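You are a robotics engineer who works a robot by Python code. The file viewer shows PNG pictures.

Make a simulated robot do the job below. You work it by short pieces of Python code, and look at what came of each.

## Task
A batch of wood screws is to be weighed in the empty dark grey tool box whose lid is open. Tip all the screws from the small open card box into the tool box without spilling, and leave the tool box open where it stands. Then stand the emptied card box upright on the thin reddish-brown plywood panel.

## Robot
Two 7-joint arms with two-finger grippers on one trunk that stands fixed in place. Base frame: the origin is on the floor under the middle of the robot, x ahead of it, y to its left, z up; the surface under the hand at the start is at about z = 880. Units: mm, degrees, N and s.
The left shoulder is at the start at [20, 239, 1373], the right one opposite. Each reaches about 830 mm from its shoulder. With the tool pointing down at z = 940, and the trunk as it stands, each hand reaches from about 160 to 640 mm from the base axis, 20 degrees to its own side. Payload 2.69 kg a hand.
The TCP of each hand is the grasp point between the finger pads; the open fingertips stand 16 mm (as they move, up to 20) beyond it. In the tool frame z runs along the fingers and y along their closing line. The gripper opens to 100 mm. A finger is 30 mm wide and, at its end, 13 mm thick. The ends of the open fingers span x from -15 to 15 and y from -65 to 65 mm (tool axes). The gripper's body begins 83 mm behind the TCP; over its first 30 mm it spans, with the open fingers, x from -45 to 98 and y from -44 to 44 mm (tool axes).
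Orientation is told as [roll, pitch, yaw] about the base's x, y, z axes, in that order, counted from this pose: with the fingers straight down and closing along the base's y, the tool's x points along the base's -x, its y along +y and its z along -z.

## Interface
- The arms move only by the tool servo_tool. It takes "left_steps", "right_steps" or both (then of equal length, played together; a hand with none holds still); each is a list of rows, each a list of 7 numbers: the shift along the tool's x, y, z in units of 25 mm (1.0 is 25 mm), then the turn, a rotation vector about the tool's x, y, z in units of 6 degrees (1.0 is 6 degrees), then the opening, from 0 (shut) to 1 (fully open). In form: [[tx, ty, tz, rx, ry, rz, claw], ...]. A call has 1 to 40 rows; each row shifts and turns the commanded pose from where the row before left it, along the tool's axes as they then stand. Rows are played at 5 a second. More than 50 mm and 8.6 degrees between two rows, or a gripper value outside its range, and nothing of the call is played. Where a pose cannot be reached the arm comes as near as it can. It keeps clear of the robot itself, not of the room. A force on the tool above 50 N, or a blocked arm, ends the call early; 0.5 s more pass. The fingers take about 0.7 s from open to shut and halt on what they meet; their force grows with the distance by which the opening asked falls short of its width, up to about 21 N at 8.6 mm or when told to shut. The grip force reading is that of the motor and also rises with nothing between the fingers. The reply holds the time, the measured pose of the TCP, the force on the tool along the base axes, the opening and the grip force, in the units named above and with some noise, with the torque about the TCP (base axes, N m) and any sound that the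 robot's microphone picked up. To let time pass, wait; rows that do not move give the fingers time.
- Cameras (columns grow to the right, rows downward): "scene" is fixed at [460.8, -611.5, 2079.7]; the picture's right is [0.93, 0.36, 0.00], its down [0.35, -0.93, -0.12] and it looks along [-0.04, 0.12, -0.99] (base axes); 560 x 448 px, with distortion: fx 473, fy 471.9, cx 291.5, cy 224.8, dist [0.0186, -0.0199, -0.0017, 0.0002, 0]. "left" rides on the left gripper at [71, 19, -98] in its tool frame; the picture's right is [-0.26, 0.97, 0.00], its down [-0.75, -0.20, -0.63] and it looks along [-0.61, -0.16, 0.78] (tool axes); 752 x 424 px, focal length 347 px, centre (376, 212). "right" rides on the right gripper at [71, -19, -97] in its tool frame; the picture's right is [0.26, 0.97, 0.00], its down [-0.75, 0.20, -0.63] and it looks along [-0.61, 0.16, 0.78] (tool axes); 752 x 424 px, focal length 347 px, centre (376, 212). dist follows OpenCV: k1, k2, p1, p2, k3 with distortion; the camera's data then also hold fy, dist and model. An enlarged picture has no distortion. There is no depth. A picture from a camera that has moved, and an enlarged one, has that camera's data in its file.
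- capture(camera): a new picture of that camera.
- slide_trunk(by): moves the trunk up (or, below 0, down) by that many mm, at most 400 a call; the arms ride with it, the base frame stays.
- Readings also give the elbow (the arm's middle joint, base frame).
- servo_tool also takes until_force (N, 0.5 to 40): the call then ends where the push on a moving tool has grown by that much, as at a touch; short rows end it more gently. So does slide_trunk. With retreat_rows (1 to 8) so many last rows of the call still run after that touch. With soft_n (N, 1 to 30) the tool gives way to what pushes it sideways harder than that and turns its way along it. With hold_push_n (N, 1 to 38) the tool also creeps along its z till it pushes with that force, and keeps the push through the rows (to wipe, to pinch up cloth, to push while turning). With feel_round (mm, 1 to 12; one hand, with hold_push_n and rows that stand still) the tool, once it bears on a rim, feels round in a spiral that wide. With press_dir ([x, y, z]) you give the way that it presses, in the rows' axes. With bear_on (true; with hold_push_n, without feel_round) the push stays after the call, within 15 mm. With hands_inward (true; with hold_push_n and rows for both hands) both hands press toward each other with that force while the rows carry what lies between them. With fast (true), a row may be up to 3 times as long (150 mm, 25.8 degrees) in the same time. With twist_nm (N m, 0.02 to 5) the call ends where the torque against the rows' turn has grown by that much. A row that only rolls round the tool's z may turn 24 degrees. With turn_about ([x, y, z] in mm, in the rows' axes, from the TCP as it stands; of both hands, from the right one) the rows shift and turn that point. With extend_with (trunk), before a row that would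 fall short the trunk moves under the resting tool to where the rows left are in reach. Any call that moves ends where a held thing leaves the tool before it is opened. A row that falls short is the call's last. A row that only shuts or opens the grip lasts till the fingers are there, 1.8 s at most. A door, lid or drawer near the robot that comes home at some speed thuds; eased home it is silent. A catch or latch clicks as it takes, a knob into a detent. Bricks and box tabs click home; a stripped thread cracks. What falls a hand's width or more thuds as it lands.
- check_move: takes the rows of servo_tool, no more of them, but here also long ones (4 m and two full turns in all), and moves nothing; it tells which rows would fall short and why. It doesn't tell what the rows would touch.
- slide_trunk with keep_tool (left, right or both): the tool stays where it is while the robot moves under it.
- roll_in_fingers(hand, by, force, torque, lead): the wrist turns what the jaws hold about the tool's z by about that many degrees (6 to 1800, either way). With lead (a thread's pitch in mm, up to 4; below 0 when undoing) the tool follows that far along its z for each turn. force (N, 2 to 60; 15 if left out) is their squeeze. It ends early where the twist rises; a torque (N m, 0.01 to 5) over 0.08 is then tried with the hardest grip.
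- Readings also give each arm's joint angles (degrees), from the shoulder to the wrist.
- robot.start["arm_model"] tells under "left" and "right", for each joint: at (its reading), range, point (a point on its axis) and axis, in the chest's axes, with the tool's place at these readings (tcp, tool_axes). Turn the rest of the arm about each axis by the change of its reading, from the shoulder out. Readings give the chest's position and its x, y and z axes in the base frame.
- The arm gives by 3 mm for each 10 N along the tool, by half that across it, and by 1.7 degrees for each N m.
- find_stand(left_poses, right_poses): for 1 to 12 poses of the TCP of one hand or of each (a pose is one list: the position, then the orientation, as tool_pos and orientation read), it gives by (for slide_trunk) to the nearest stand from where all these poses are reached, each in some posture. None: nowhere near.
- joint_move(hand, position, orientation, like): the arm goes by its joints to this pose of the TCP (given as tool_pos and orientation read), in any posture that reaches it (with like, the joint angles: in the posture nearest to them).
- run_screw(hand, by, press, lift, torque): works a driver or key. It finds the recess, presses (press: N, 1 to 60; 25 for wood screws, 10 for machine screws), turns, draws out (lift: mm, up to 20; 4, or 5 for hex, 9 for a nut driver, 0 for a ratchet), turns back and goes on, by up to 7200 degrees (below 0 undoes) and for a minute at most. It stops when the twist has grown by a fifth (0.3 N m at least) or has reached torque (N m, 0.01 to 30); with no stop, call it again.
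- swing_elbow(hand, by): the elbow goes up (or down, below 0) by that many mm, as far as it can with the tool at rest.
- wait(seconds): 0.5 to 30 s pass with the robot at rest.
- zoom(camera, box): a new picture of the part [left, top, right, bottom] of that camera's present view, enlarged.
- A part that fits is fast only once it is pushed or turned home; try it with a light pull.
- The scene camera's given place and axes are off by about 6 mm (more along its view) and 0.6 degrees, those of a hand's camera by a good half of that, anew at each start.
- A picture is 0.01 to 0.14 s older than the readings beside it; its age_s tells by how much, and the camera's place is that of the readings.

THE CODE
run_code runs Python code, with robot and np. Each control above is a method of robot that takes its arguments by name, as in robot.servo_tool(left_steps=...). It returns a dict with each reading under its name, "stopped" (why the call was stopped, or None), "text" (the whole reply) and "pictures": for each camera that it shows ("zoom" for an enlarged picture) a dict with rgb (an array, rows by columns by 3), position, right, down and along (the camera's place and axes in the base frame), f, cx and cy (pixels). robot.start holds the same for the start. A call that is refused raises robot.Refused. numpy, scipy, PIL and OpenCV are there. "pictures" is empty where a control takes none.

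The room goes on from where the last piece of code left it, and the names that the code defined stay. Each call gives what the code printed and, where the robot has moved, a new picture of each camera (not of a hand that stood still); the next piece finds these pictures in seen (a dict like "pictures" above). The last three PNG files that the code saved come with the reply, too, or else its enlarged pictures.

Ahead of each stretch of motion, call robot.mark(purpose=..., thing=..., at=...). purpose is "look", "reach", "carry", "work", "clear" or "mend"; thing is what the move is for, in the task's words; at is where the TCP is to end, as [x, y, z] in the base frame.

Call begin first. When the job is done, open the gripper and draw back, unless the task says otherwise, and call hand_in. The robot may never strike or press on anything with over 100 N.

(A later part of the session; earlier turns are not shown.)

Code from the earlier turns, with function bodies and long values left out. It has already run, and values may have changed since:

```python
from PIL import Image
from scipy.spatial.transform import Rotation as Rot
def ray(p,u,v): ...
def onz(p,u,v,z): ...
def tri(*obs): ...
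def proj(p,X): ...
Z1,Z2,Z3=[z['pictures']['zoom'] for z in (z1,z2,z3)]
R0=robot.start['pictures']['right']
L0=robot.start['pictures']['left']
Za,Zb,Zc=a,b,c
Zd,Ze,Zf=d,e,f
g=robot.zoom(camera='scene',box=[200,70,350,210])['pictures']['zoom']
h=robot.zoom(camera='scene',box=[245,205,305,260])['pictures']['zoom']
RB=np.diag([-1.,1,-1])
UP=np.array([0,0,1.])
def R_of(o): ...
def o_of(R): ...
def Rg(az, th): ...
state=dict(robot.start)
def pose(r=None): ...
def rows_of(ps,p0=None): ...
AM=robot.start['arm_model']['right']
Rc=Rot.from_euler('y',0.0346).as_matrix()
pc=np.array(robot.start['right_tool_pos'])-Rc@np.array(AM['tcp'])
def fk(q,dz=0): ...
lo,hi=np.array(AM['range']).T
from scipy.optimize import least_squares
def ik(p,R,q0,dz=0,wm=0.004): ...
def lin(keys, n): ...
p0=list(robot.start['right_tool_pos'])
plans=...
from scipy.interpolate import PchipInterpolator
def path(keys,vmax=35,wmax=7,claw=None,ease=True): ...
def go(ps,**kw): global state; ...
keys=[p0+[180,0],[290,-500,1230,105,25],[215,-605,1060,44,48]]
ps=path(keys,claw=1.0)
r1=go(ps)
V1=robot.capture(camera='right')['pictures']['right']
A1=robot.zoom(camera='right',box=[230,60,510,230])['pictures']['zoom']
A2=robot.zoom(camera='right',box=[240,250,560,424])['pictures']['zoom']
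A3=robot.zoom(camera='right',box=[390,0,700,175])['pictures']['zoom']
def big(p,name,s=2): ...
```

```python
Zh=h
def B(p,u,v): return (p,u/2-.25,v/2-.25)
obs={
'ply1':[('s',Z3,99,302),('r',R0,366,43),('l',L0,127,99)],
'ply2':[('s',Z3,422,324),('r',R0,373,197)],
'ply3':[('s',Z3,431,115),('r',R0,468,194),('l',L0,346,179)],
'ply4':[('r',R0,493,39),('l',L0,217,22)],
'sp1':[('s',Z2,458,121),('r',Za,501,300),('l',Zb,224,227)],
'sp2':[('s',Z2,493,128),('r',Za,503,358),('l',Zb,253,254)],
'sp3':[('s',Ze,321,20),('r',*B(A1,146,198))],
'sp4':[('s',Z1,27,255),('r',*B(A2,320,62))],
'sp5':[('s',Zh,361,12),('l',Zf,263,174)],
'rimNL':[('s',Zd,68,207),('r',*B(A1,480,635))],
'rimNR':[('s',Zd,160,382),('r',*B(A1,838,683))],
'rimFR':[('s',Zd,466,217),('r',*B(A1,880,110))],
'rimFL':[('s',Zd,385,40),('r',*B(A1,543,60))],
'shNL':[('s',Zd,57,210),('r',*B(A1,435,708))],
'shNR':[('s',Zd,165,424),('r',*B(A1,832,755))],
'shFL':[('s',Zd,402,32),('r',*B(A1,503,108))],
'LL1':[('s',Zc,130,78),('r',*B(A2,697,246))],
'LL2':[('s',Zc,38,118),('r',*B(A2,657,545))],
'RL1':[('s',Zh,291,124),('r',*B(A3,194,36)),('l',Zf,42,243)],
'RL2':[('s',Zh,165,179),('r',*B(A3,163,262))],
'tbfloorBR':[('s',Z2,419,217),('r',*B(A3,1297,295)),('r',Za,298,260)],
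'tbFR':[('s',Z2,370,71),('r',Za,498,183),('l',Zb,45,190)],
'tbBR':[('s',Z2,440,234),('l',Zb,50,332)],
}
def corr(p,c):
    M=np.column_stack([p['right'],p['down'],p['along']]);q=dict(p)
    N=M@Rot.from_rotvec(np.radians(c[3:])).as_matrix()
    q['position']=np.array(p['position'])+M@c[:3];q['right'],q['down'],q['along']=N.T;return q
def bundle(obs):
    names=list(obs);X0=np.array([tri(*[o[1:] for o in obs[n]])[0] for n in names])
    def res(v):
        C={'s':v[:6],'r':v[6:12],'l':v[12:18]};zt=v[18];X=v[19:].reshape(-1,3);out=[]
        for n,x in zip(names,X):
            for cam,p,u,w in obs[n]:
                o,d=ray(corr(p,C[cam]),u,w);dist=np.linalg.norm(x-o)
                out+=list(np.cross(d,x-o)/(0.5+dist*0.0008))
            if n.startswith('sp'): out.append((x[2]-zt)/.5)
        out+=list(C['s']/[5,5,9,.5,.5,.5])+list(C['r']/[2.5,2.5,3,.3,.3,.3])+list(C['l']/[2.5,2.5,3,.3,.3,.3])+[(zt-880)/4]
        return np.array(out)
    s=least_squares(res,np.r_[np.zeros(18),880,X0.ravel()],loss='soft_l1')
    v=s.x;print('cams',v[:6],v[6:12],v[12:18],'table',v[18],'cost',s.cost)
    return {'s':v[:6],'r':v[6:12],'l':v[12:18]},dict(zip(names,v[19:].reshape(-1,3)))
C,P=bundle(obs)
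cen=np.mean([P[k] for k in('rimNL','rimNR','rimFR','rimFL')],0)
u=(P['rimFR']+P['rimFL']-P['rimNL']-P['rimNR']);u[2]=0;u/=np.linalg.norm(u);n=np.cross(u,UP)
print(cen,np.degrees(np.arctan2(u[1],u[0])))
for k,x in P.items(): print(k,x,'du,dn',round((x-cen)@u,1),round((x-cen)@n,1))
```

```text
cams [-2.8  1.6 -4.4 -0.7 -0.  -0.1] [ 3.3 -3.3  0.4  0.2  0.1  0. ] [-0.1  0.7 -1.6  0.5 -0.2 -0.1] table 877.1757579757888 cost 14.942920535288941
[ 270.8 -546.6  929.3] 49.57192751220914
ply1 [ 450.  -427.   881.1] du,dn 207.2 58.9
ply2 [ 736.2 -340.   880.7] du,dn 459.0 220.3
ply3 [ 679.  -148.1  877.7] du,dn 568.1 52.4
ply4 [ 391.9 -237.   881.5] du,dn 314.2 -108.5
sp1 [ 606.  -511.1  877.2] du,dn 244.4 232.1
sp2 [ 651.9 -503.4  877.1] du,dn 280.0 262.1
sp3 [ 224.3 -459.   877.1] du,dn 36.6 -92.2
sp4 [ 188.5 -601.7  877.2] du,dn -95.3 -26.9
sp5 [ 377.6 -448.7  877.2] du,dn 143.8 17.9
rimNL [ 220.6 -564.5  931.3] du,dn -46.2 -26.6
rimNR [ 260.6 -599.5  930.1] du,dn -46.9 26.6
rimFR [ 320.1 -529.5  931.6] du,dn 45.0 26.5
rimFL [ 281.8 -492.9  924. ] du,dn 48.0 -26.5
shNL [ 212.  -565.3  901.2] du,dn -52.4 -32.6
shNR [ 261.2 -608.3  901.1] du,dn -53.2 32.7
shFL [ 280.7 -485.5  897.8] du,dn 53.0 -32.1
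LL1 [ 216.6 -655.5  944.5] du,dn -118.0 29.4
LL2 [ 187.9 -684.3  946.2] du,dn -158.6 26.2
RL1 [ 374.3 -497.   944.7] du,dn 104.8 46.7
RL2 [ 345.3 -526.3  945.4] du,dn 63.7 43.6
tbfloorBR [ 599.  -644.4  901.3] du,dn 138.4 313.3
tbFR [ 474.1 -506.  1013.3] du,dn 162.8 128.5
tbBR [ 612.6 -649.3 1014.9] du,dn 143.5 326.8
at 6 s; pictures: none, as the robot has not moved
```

```python
Zg=corr(g,C['s']);pS,RS=np.array(p0),R_of(robot.start['right_orientation'])
for nm,px,zs in [('grey',(445,186),(1475,1490)),('grey',(417,272),(1460,1475)),('grey',(378,257),(1460,1475)),('body',(247,272),(1460,1490)),('body',(350,308),(1460,1490)),('ringL',(245,185),(1500,1520)),('ringB',(320,262),(1500,1520)),('cam',(100,190),(1474,)),('cam',(140,125),(1474,)),('cam',(148,208),(1474,))]:
    print(nm,[RS.T@(onz(Zg,*px,z)-pS) for z in zs])
A2c=corr(A2,C['r']);Zec=corr(Ze,C['s'])
for z in (930,950,970,990):
    a_=onz(A2c,185,410,z);c_=onz(Zec,117,205,z);e_=onz(Zec,166,186,z)
    print(z,'cup',(a_-cen)@u,(c_-cen)@u,(c_-cen)@n,np.linalg.norm(c_-e_),np.linalg.norm(a_-c_))
Z2c=corr(Z2,C['s'])
TB=np.array([onz(Z2c,*p,1014) for p in [(372,66),(443,238),(117,382),(47,208)]]);print(TB,TB.mean(0))
Z3c=corr(Z3,C['s']);PL=np.array([onz(Z3c,*p,882) for p in [(99,302),(422,324),(431,115),(110,94)]]);print(PL,PL.mean(0))
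print('T key',onz(corr(Zc,C['s']),315,238,901))
j_=robot.zoom(camera='scene',box=[70,185,230,310])
```

```text
grey [array([-41.5,  19.2, -98.2]), array([ -42.1,   14.3, -113.3])]
grey [array([-42.8, -15.3, -83.4]), array([-43.5, -19.3, -98.4])]
grey [array([-25.1, -15.2, -83.4]), array([-26.1, -19.1, -98.4])]
body [array([ 24.5, -41.1, -83.4]), array([  20. ,  -47.7, -113.5])]
body [array([-21.9, -40. , -83.4]), array([ -24.1,  -46.7, -113.5])]
ringL [array([  32.2,  -17.1, -123.4]), array([  28.7,  -22.7, -143.4])]
ringB [array([  -7.1,  -35.8, -123.4]), array([  -9.2,  -40.8, -143.4])]
cam [array([ 92.3, -33.5, -97.4])]
cam [array([ 87.2,  -1.5, -97.3])]
cam [array([ 70.8, -33.5, -97.4])]
930 cup -200.82399687254255 -252.27368623823784 -5.596544541887523 56.77590625848603 51.54243434007036
950 cup -192.66920784719167 -246.68168406129786 -2.25301801553318 55.7918195562881 54.57526535277369
970 cup -184.5144188218408 -241.0896818843578 1.0905085108212629 54.807732854089956 57.94926564953711
990 cup -176.35962979648988 -235.4976797074178 4.434035037175606 53.82364615189202 61.608408035635556
[[ 475.2 -499.3 1014. ]
 [ 617.8 -652.1 1014. ]
 [ 335.7 -927.4 1014. ]
 [ 190.1 -780.3 1014. ]] [ 404.7 -714.8 1014. ]
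[[ 450.9 -427.1  882. ]
 [ 735.9 -340.   882. ]
 [ 679.3 -150.   882. ]
 [ 391.  -238.6  882. ]] [ 564.2 -288.9  882. ]
T key [ 304.8 -691.7  901. ]
at 6 s; pictures: 026_zoom.png
```

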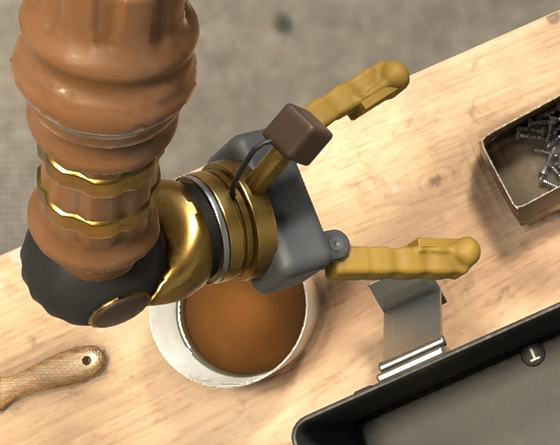

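```python
G=cen+15*u;G[2]=903
W=G-22*u+[0,0,55]
ps=path([[*pose()[0],44,48],[*W,46.5,55]],vmax=25,claw=0.95)
robot.mark(purpose='reach',thing='small open card box',at=[float(x) for x in G])
r2=go(ps)
V2=robot.capture(camera='right')['pictures']['right']
B1=robot.zoom(camera='right',box=[170,50,560,320])['pictures']['zoom']
big(B1,'b1.png');big(V2,'v2.png')
```

```text
{'stopped': None, 'time_s': 7.9, 'right_tool_pos': [265.4, -551.6, 957.7], 'right_orientation': [0.0, 55.1, -133.4], 'right_ft_force': [0.2, 0.0, 0.0], 'right_ft_torque': [0.02, -0.01, 0.06], 'right_opening': 94.8, 'right_grasp_force': 0.2, 'right_joint angles': [92.3, 76.1, -1.6, 71.4, 49.1, -66.9, 17.1], 'right_elbow': [97.2, -551.2, 1347.1]}
["right joints allow a turn about the tool's z of: [160.0, -200.0]"]
at 8 s; pictures: scene, right, b1.png, v2.png
```

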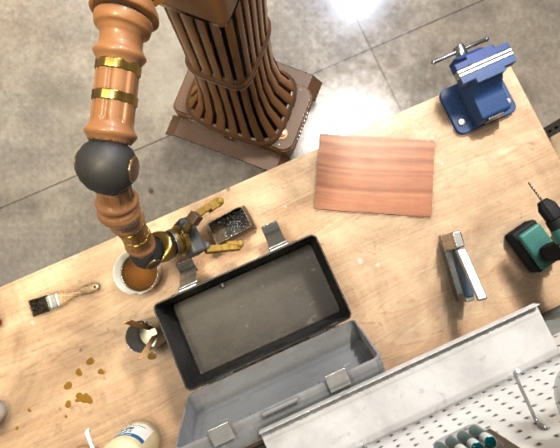

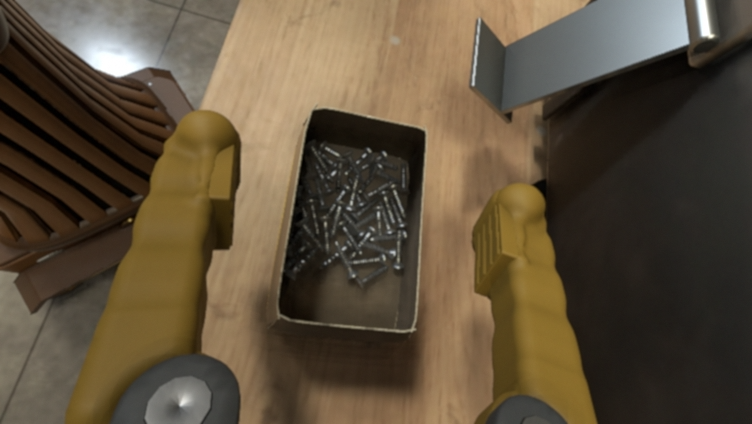

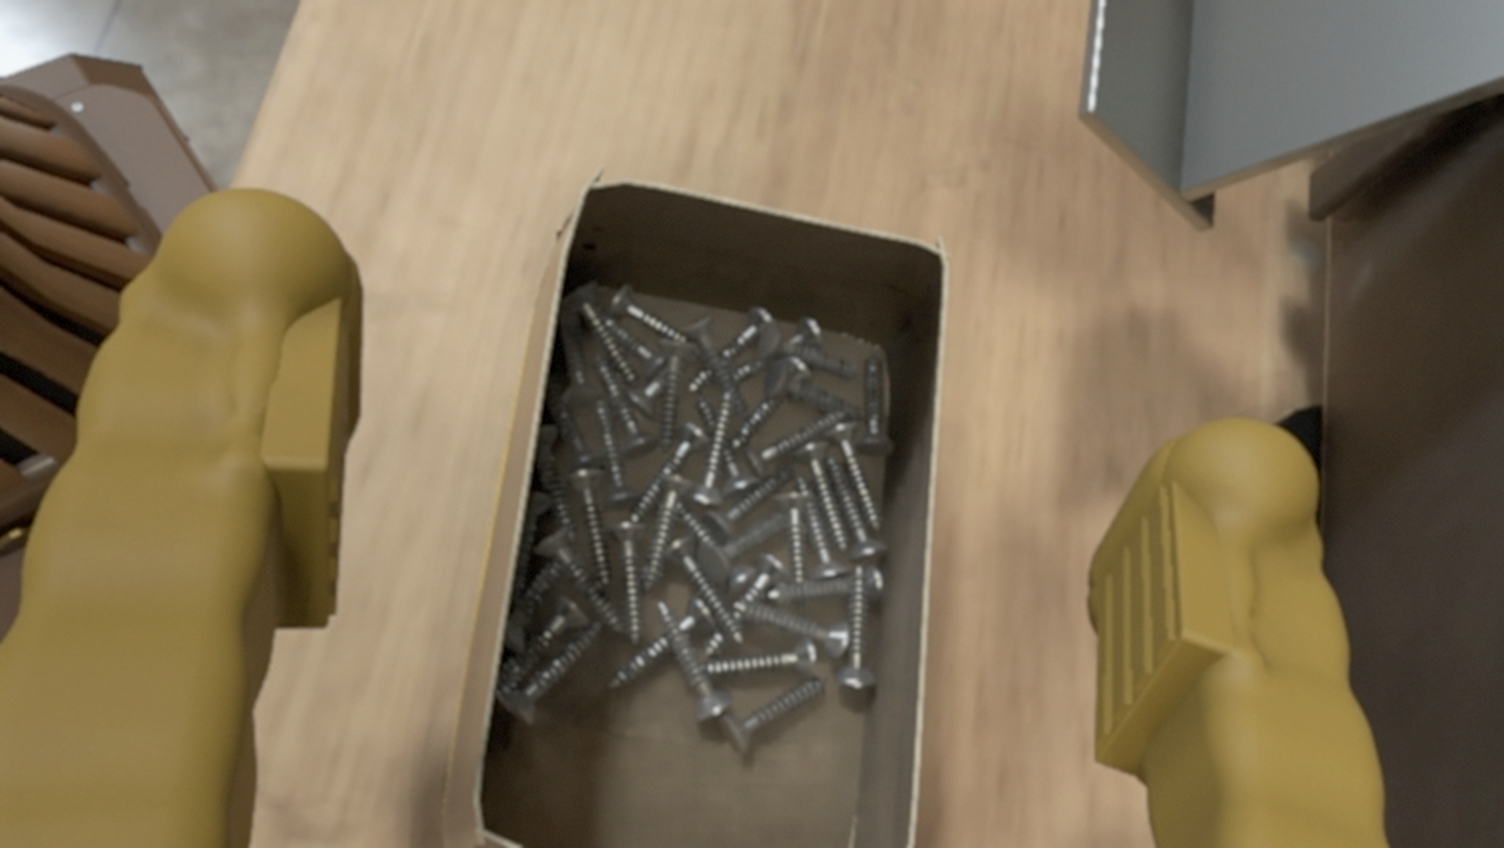

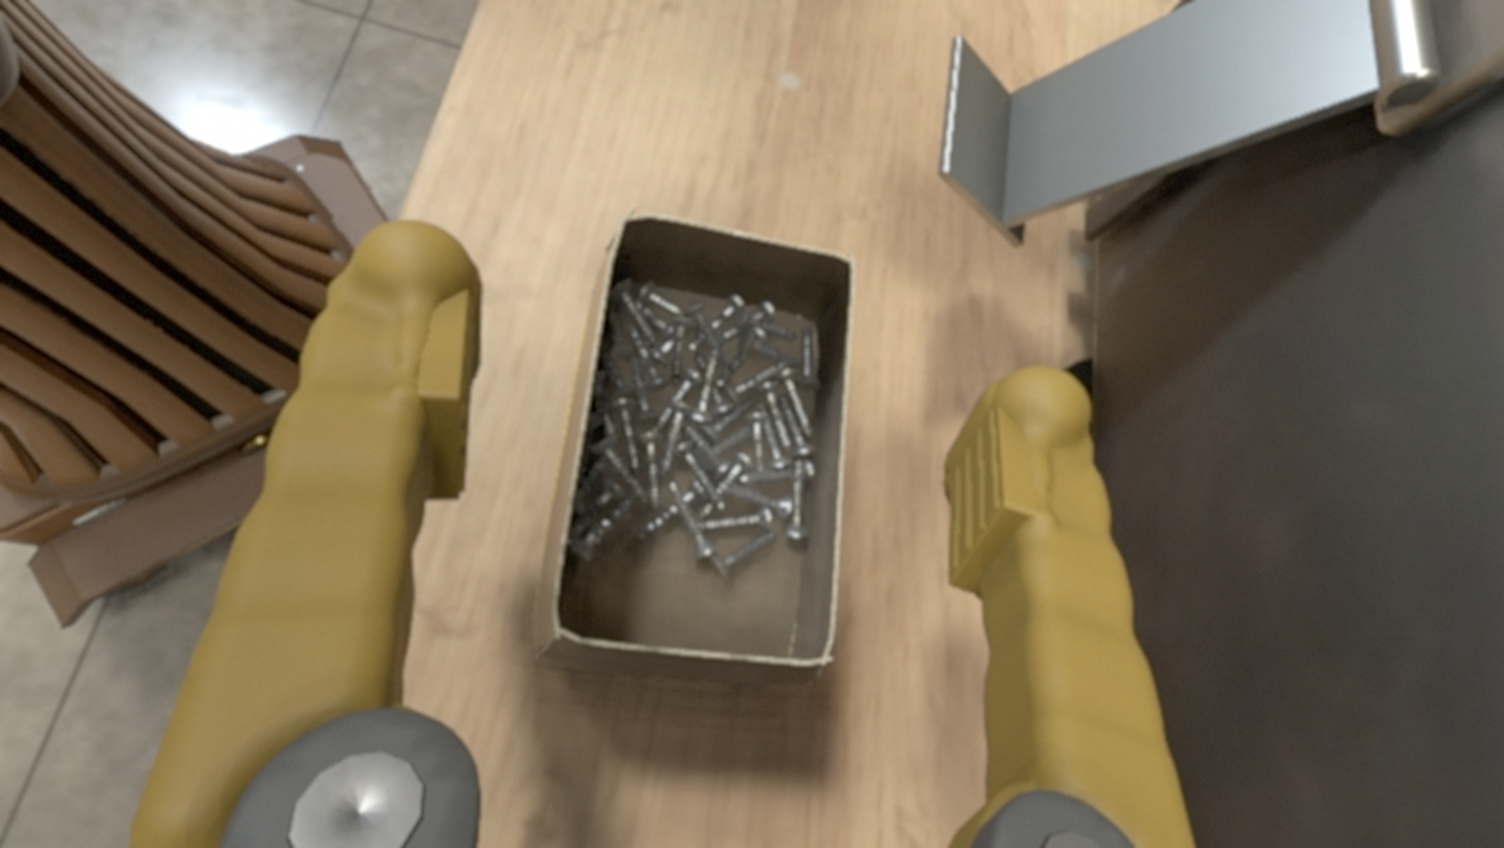

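```python
obs['sp5'].append(('r',*B(V2,790,81)))
obs['rimNL'].append(('r',*B(V2,561,632)));obs['rimNR'].append(('r',*B(V2,826,661)))
obs['rimFR'].append(('r',*B(B1,940,248)));obs['rimFL'].append(('r',*B(B1,594,184)))
obs['shNL'].append(('r',*B(V2,540,653)));obs['shFL'].append(('r',*B(B1,560,234)))
obs['RL1'].append(('r',*B(V2,959,38)));obs['RL2'].append(('r',*B(V2,945,173)))
obs['head1']=[('r',*B(A1,818,558)),('r',*B(B1,856,680))]
obs['flFR']=[('r',*B(A1,845,220)),('r',*B(B1,882,348))]
C,P=bundle(obs)
cen=np.mean([P[k] for k in('rimNL','rimNR','rimFR','rimFL')],0)
u=(P['rimFR']+P['rimFL']-P['rimNL']-P['rimNR']);u[2]=0;u/=np.linalg.norm(u);n=np.cross(u,UP)
print(cen,np.degrees(np.arctan2(u[1],u[0])))
for k,x in P.items(): print(k,x,'du,dn',round((x-cen)@u,1),round((x-cen)@n,1))
p,R=pose();V2c=corr(V2,C['r'])
for nm,px in [('padL back top',(461,396)),('padL back bot',(461,496)),('padR back top',(1001,508)),('padR back bot',(952,583)),('padL front',(468,292)),('padR front',(995,410))]:
    o,d=ray(*B(V2c,*px));o=R.T@(o-p);d=R.T@d
    print(nm,[o+d*(y-o[1])/d[1] for y in ((47,) if 'R' in nm else (-47,))],[o+d*(x-o[0])/d[0] for x in ((-12,) if 'bot' in nm else (12,))])
```

```text
cams [-2.6  1.7 -6.1 -0.7 -0.  -0.1] [ 3.  -1.9 -0.3  0.3  0.1  0.1] [-0.   0.7 -2.   0.5 -0.2 -0.1] table 876.7551541897534 cost 16.57773624330327
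[ 270.3 -546.8  928.8] 49.688558099252006
ply1 [ 449.8 -427.2  880.8] du,dn 207.4 59.5
ply2 [ 736.5 -340.1  880. ] du,dn 459.3 221.8
ply3 [ 679.2 -148.   877.4] du,dn 568.7 53.7
ply4 [ 391.7 -236.8  881.6] du,dn 314.9 -108.0
sp1 [ 606.1 -511.5  876.8] du,dn 244.2 233.2
sp2 [ 652.1 -503.8  876.7] du,dn 279.8 263.3
sp3 [ 223.7 -458.9  876.7] du,dn 36.9 -92.4
sp4 [ 187.7 -602.2  876.8] du,dn -95.6 -27.1
sp5 [ 377.3 -449.   876.8] du,dn 143.9 18.3
rimNL [ 220.  -564.8  930.3] du,dn -46.2 -26.7
rimNR [ 260.1 -600.   929.5] du,dn -47.2 26.7
rimFR [ 319.8 -529.5  930.8] du,dn 45.2 26.5
rimFL [ 281.2 -492.9  924.4] du,dn 48.2 -26.5
shNL [ 211.9 -565.6  898.4] du,dn -52.1 -32.4
shNR [ 260.6 -608.8  900.4] du,dn -53.5 32.8
shFL [ 280.2 -485.6  898.2] du,dn 53.1 -32.1
LL1 [ 215.8 -656.2  943.8] du,dn -118.6 29.3
LL2 [ 187.  -685.1  945.8] du,dn -159.3 25.9
RL1 [ 374.1 -497.3  944.5] du,dn 104.9 47.1
RL2 [ 345.  -526.5  944.8] du,dn 63.9 43.9
tbfloorBR [ 599.  -644.9  901.6] du,dn 137.8 314.1
tbFR [ 474.2 -506.3 1013.1] du,dn 162.8 129.3
tbBR [ 612.7 -649.8 1014.7] du,dn 143.0 327.8
head1 [ 284.3 -578.4  882.8] du,dn -15.0 31.2
flFR [ 329.7 -527.6  877.3] du,dn 53.1 32.9
padL back top [array([ -5.7, -47. ,  -2.7])] [array([ 12. , -40.4, -23.7])]
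padL back bot [array([-30. , -47. ,  -2.5])] [array([-12. , -41.9, -18.9])]
padR back top [array([ -0.2,  47. , -10.7])] [array([ 12. ,  36.3, -24.9])]
padR back bot [array([-20.5,  47. , -11.4])] [array([-12. ,  41.1, -19.1])]
padL front [array([ 12.5, -47. ,   0.5])] [array([ 12. , -47.3,   1.4])]
padR front [array([ 8.1, 47. ,  7.1])] [array([12. , 43.1,  0.9])]
at 8 s; pictures: none, as the robot has not moved
```

```python
G=cen+14*u;G[2]=902
ps=path([[*pose()[0],46.5,55,0.95],[*G,47.5,55,0.84]],vmax=12)
robot.mark(purpose='reach',thing='small open card box',at=[float(x) for x in G])
r3=go(ps,until_force=6)
if r3['stopped'] is None:
    r4=robot.servo_tool(right_steps=[[0,0,0,0,0,0,0.72],[0,0,0,0,0,0,0.58],[0,0,0,0,0,0,0.58],[0,0,0,0,0,0,0.58]]);state=r4
    print({k:v for k,v in r4.items() if k.startswith('right') or k=='stopped'})
V3=robot.capture(camera='right')['pictures']['right'];big(V3,'v3.png')
robot.zoom(camera='scene',box=[150,185,290,297]);
```

```text
{'stopped': None, 'time_s': 11.0, 'right_tool_pos': [279.5, -537.6, 904.3], 'right_orientation': [0.7, 54.9, -131.8], 'right_ft_force': [2.0, -1.9, 4.6], 'right_ft_torque': [-0.16, 0.19, 0.15], 'right_opening': 83.9, 'right_grasp_force': 0.1, 'right_joint angles': [66.0, 66.2, 14.2, 61.5, 60.9, -71.1, 13.7], 'right_elbow': [132.3, -532.0, 1294.1]}
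["right joints allow a turn about the tool's z of: [160.0, -190.0]"]
{'stopped': None, 'right_tool_pos': [279.1, -537.3, 904.5], 'right_orientation': [-0.2, 54.7, -132.5], 'right_ft_force': [0.0, -2.0, 6.8], 'right_mean force': [0.97, -3.2, 5.63], 'right_ft_torque': [-0.1, 0.27, 0.3], 'right_opening': 77.7, 'right_grasp_force': 21.1, 'right_joint angles': [66.2, 66.1, 13.9, 61.4, 60.6, -71.1, 14.3], 'right_elbow': [133.2, -528.7, 1292.4], "right joints allow a turn about the tool's z of": [160.0, -190.0]}
at 12 s; pictures: scene, right, v3.png
```

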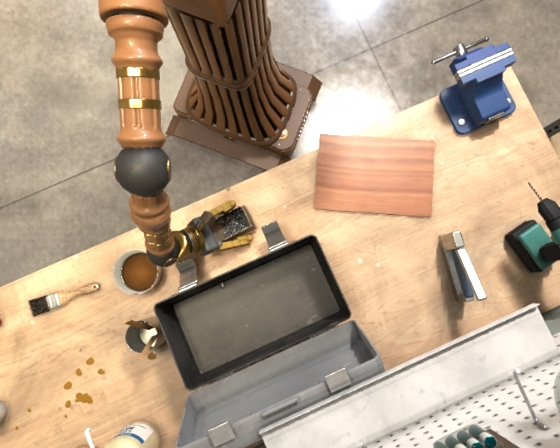

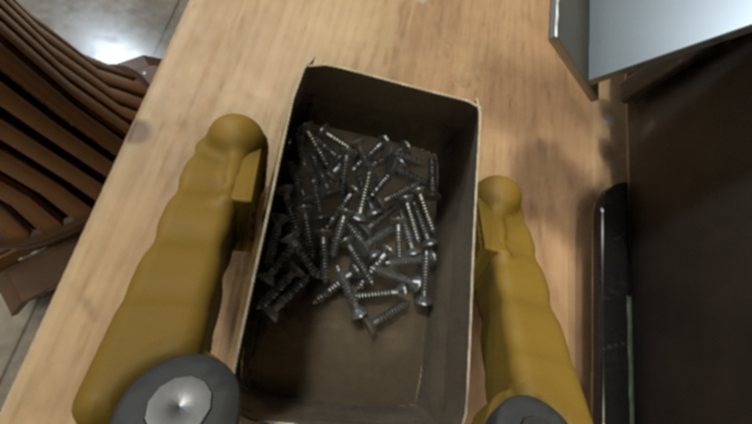

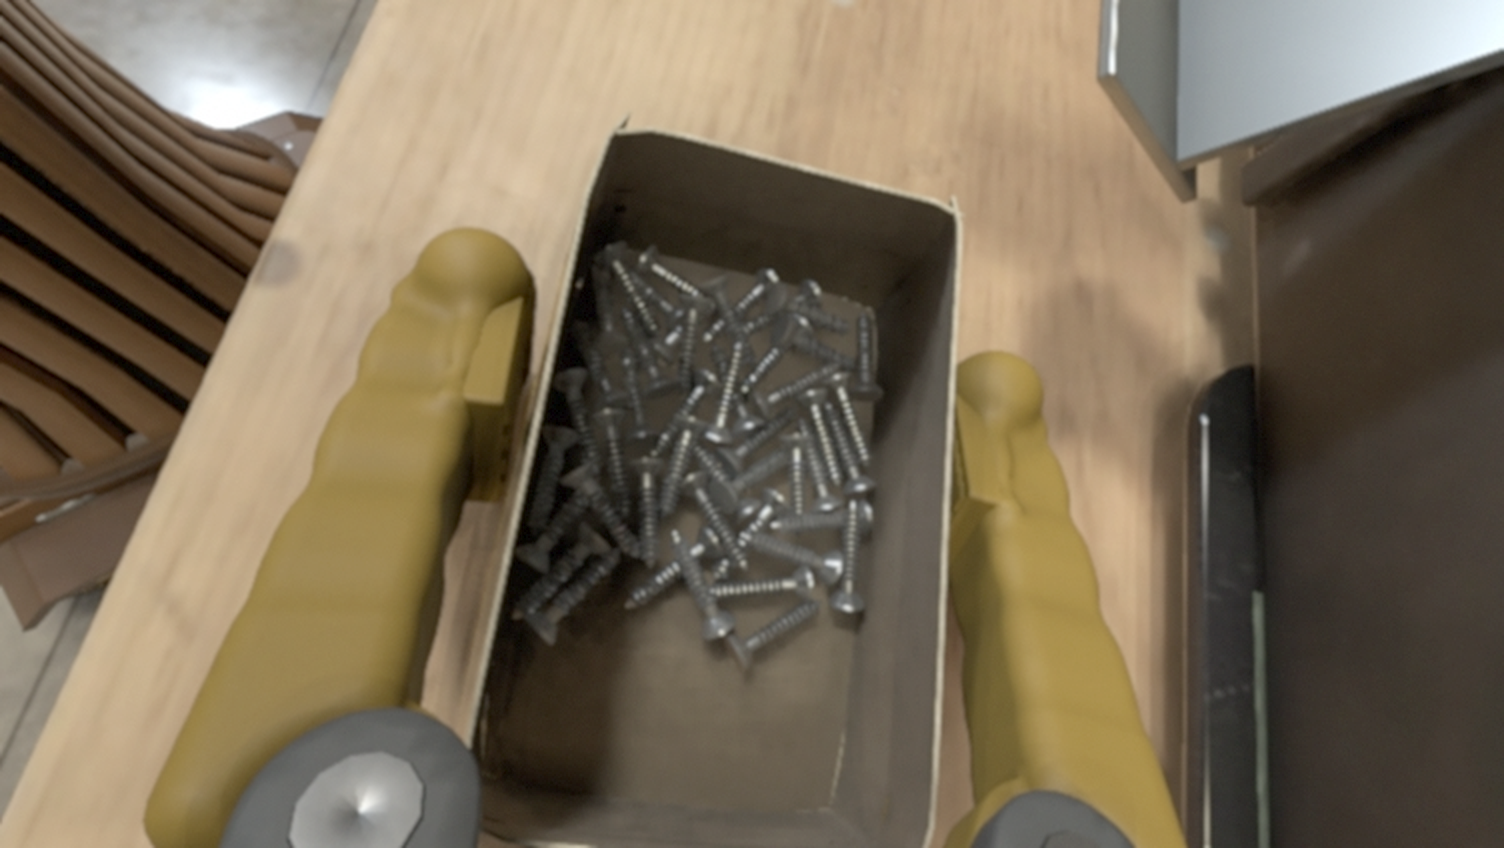

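```python
p,R=pose();V3c=corr(V3,C['r'])
def intool(pic,pr,px,x):
    o,d=ray(pic,*px);o=pr[1].T@(o-pr[0]);d=pr[1].T@d
    return o+d*(x-o[0])/d[0]
def H(u,v): return (u/2-.25,v/2-.25)
for nm,pxs,x in [('L low',[(470,502),(447,550),(440,620),(423,680)],-13),('L up',[(465,410),(440,520),(415,620),(392,705)],13),('Lpad up',[(523,298),(503,403)],12),('Lpad low',[(500,500)],-12),('Rpad up',[(958,400),(968,500)],12),('R low',[(950,600),(965,640),(972,740),(972,800)],-13),('R up',[(990,510),(1005,600),(1025,770)],13),('hubL',[(360,808)],15),('hubL edge',[(480,800)],15),('tipL',[(470,228)],0),('tipR',[(1000,352)],0)]:
    print(nm,[intool(V3c,(p,R),H(*q),x) for q in pxs])
for nm,px,z in [('FL',(620,132),924.4),('FR',(955,210),930.8),('NL',(480,830),930),('flFR',(872,308),877.5),('flNR',(832,806),877.5)]:
    X=onz(*B(V3c,*px),z);print(nm,X,round((X-cen)@u,1),round((X-cen)@n,1),R.T@(X-p))
J=corr(j_['pictures']['zoom'],C['s']);pr1=pose(r1)
for nm,pxs,x in [('hubR',[(338,245)],15),('R inner',[(350,247),(380,248),(410,247),(415,238),(460,238)],10),('R tip',[(481,252)],0),('L inner',[(330,122),(352,110),(360,114),(400,92)],0),('palm',[(322,228),(312,170)],20)]:
    print(nm,[intool(J,pr1,q,x) for q in pxs])
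k1=robot.zoom(camera='scene',box=[180,190,270,262])['pictures']['zoom']
k2=robot.zoom(camera='right',box=[130,200,560,424])['pictures']['zoom']
big(k1,'k1.png');big(k2,'k2.png')
```

```text
L low [array([-13. , -40.5, -19.1]), array([-13. , -40.7, -28.9]), array([-13. , -37.8, -40.4]), array([-13., -37., -49.])]
L up [array([ 13. , -38.8, -27.6]), array([ 13. , -35.8, -45.5]), array([ 13. , -33.9, -57.6]), array([ 13. , -32.8, -65.8])]
Lpad up [array([ 12. , -39.2,   2.8]), array([ 12. , -35.2, -23.6])]
Lpad low [array([-12. , -36.1, -18.5])]
Rpad up [array([12. , 36. ,  1.4]), array([ 12. ,  31. , -24.6])]
R low [array([-13. ,  40.4, -22.1]), array([-13. ,  41.1, -29.9]), array([-13. ,  37.7, -47. ]), array([-13. ,  35.4, -55.5])]
R up [array([ 13. ,  33.3, -27. ]), array([ 13. ,  30.5, -43. ]), array([ 13. ,  26. , -64.3])]
hubL [array([ 15. , -31.6, -74.6])]
hubL edge [array([ 15. , -23.6, -73.2])]
tipL [array([  0. , -60.1,  45. ])]
tipR [array([ 0. , 64.2, 46.1])]
FL [ 281.2 -491.5  924.4] 49.3 -27.5 [ 36.6 -29.4  17.3]
FR [ 319.2 -529.7  930.8] 44.7 26.3 [40.3 24.5 11.4]
NL [ 219.1 -565.2  930. ] -47.1 -27.1 [-14.5 -25.6 -64.5]
flFR [ 329.6 -527.5  877.5] 53.1 32.7 [ 1.8 30.8 49.2]
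flNR [ 259.9 -608.2  877.5] -53.5 31.8 [-59.7  33.6 -37.8]
hubR [array([ 15. ,  32.6, -74.4])]
R inner [array([ 10. ,  34.9, -64.7]), array([ 10. ,  40.6, -46.5]), array([ 10. ,  45.4, -27.3]), array([ 10. ,  41. , -21.8]), array([10. , 49.2,  7.8])]
R tip [array([ 0. , 60.1, 24.9])]
L inner [array([  0. , -43.8, -40.4]), array([  0. , -48. , -23.2]), array([  0. , -44.3, -19. ]), array([  0. , -52.3,  13.7])]
palm [array([ 20. ,  21.2, -82.7]), array([ 20. , -13.3, -75. ])]
at 12 s; pictures: k1.png, k2.png
```

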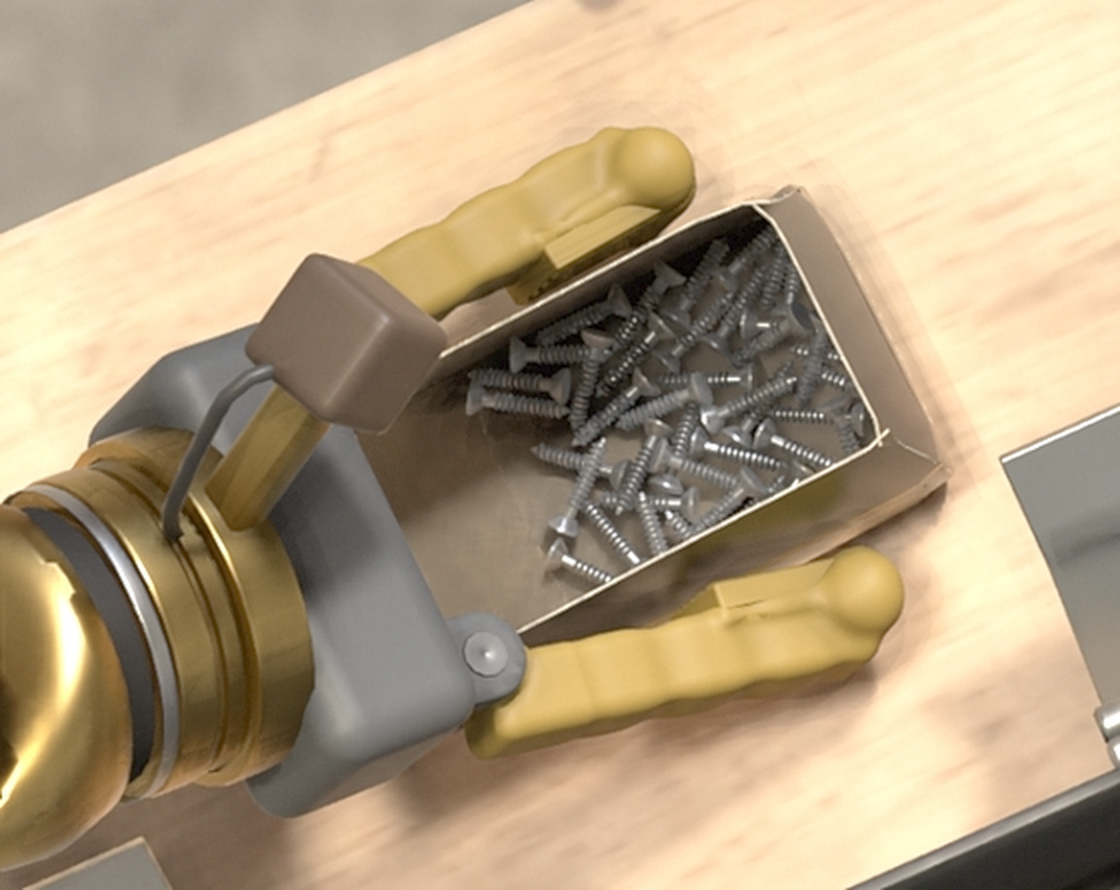

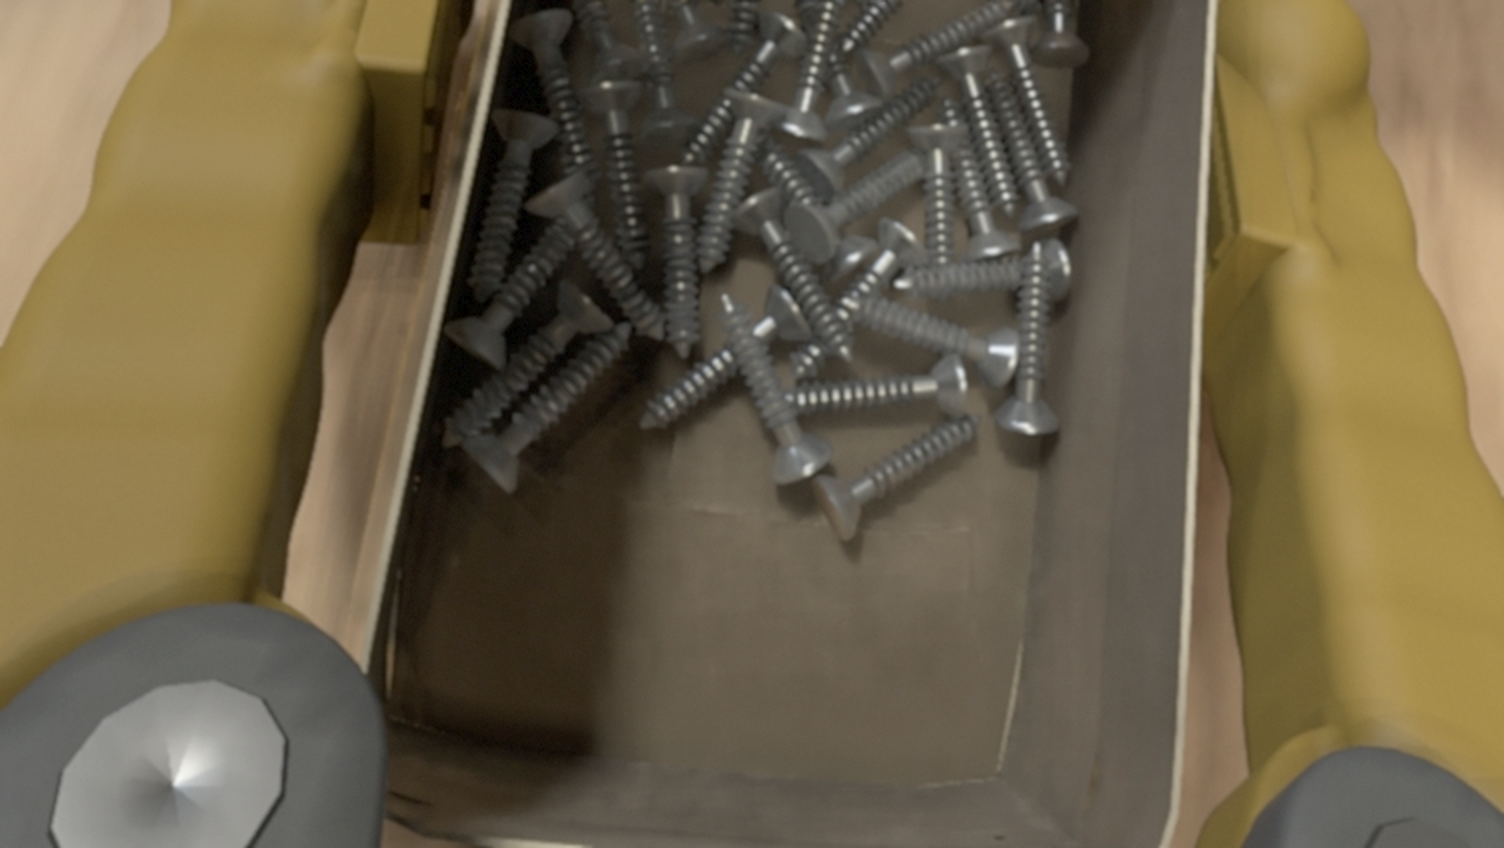

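```python
G2=cen-5*u;G2[2]=902.5
cmd=(G.copy(),Rg(47.5,55))
ps=[(cmd[0],cmd[1],0.9),(cmd[0]+[0,0,1],cmd[1],0.9)]+path([[*(G+[0,0,1]),47.5,55],[*G2,48,50]],vmax=6,claw=0.9,ease=False)
robot.mark(purpose='mend',thing='small open card box',at=[float(x) for x in G2])
r5=robot.servo_tool(right_steps=rows_of(ps,cmd));state=r5
def show(r): print({k.replace('right_',''):v for k,v in r.items() if (k.startswith('right_') or k in('stopped','time_s'))}, [l for l in r['text'].split('\n') if not l.startswith(('left','right','time_s','chest','trunk'))])
show(r5);print(G2)
if np.linalg.norm(r5['right_ft_force'])<2.5 and np.linalg.norm(pose()[0]-G2)<4:
    r6=robot.servo_tool(right_steps=[[0,0,0,0,0,0,0.74],[0,0,0,0,0,0,0.62],[0,0,0,0,0,0,0.62],[0,0,0,0,0,0,0.62]]);state=r6;show(r6)
V4=robot.capture(camera='right')['pictures']['right'];big(V4,'v4.png')
k1=robot.zoom(camera='scene',box=[165,195,265,295])['pictures']['zoom'];big(k1,'k1.png')
```

```text
{'stopped': None, 'time_s': 14.7, 'tool_pos': [266.3, -549.9, 903.0], 'orientation': [-0.1, 50.2, -132.4], 'ft_force': [0.3, 0.0, -0.4], 'ft_torque': [0.03, -0.01, -0.02], 'opening': 89.9, 'grasp_force': 0.1, 'joint angles': [70.2, 67.8, 10.5, 63.2, 58.1, -67.2, 14.7], 'elbow': [128.2, -535.0, 1306.5]} []
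[ 267.  -550.6  902.5]
{'stopped': None, 'time_s': 15.8, 'tool_pos': [266.5, -549.7, 902.8], 'orientation': [0.3, 50.1, -131.6], 'ft_force': [-1.3, -0.5, -0.5], 'mean force': [-0.24, -0.33, 0.17], 'ft_torque': [-0.02, 0.0, 0.01], 'opening': 77.5, 'grasp_force': 20.7, 'joint angles': [70.5, 67.8, 10.3, 63.3, 57.9, -66.8, 14.4], 'elbow': [132.9, -532.7, 1307.6]} []
at 16 s; pictures: scene, right, v4.png, k1.png
```

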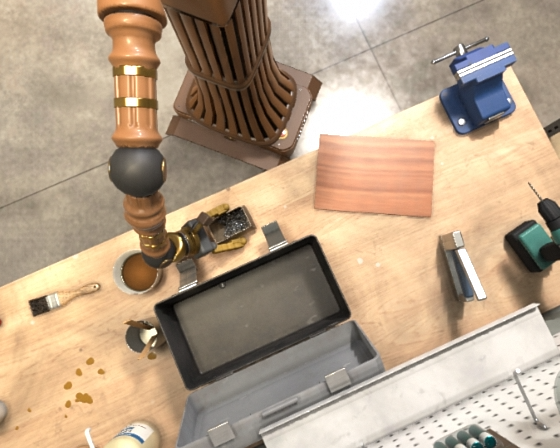

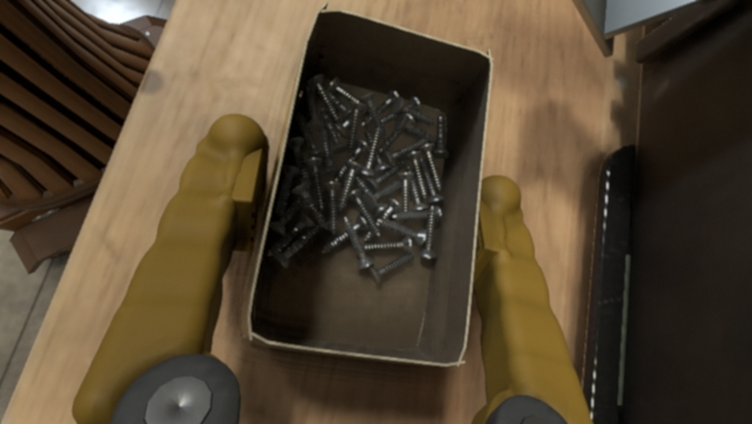

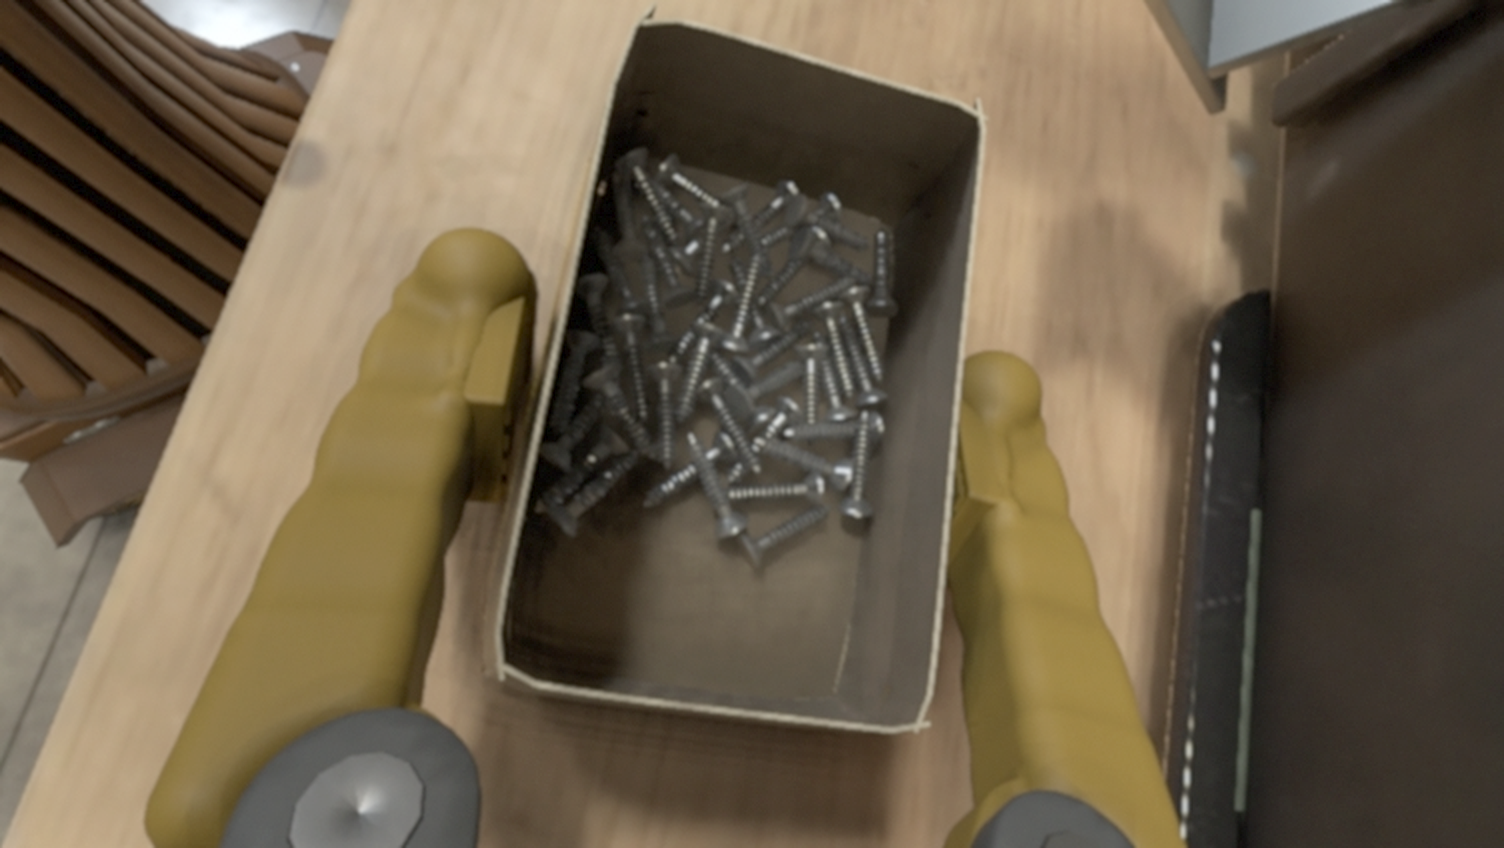

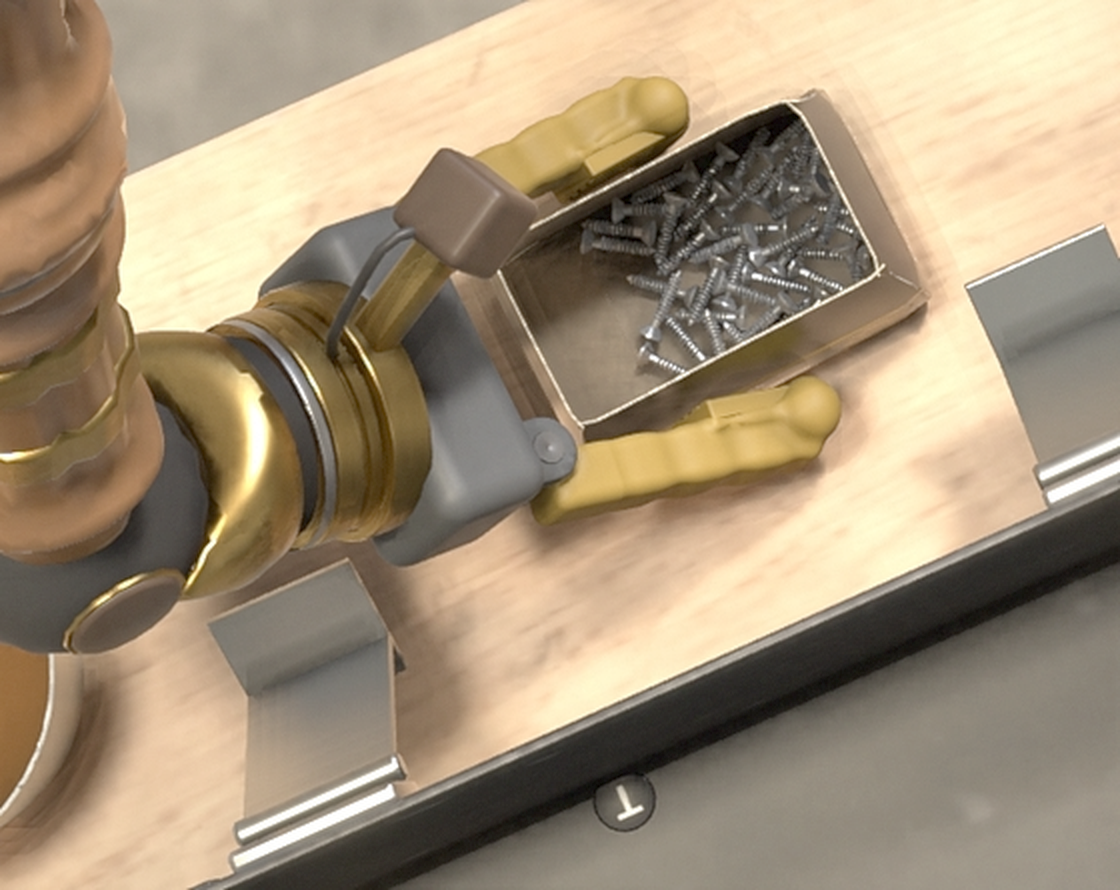

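```python
CL=0.62
L1=G2-8*n;L1[2]=1040
ps=path([[*G2,48,50],[*(G2-5*n+[0,0,45]),48,50],[*L1,48,50]],vmax=18,claw=CL)
robot.mark(purpose='carry',thing='small open card box',at=[float(x) for x in L1])
r7=robot.servo_tool(right_steps=rows_of(ps,(G2,Rg(48,50))));state=r7;show(r7)
V5=robot.capture(camera='right')['pictures']['right']
Image.fromarray(np.vstack([V4['rgb'],V5['rgb']]).astype(np.uint8)).save('cmp.png')
sh=robot.zoom(camera='scene',box=[240,230,560,448])['pictures']['zoom'];big(sh,'sh.png');big(R0,'r0.png')
```

```text
{'stopped': None, 'time_s': 18.3, 'tool_pos': [259.5, -544.9, 1039.5], 'orientation': [0.1, 50.1, -131.9], 'ft_force': [1.0, 0.6, -6.8], 'ft_torque': [0.03, 0.02, 0.03], 'opening': 72.6, 'grasp_force': 19.8, 'joint angles': [131.8, 63.5, -45.7, 89.3, 54.8, -66.2, 12.7], 'elbow': [126.2, -535.4, 1447.4]} []
at 18 s; pictures: scene, right, cmp.png, sh.png, r0.png
```

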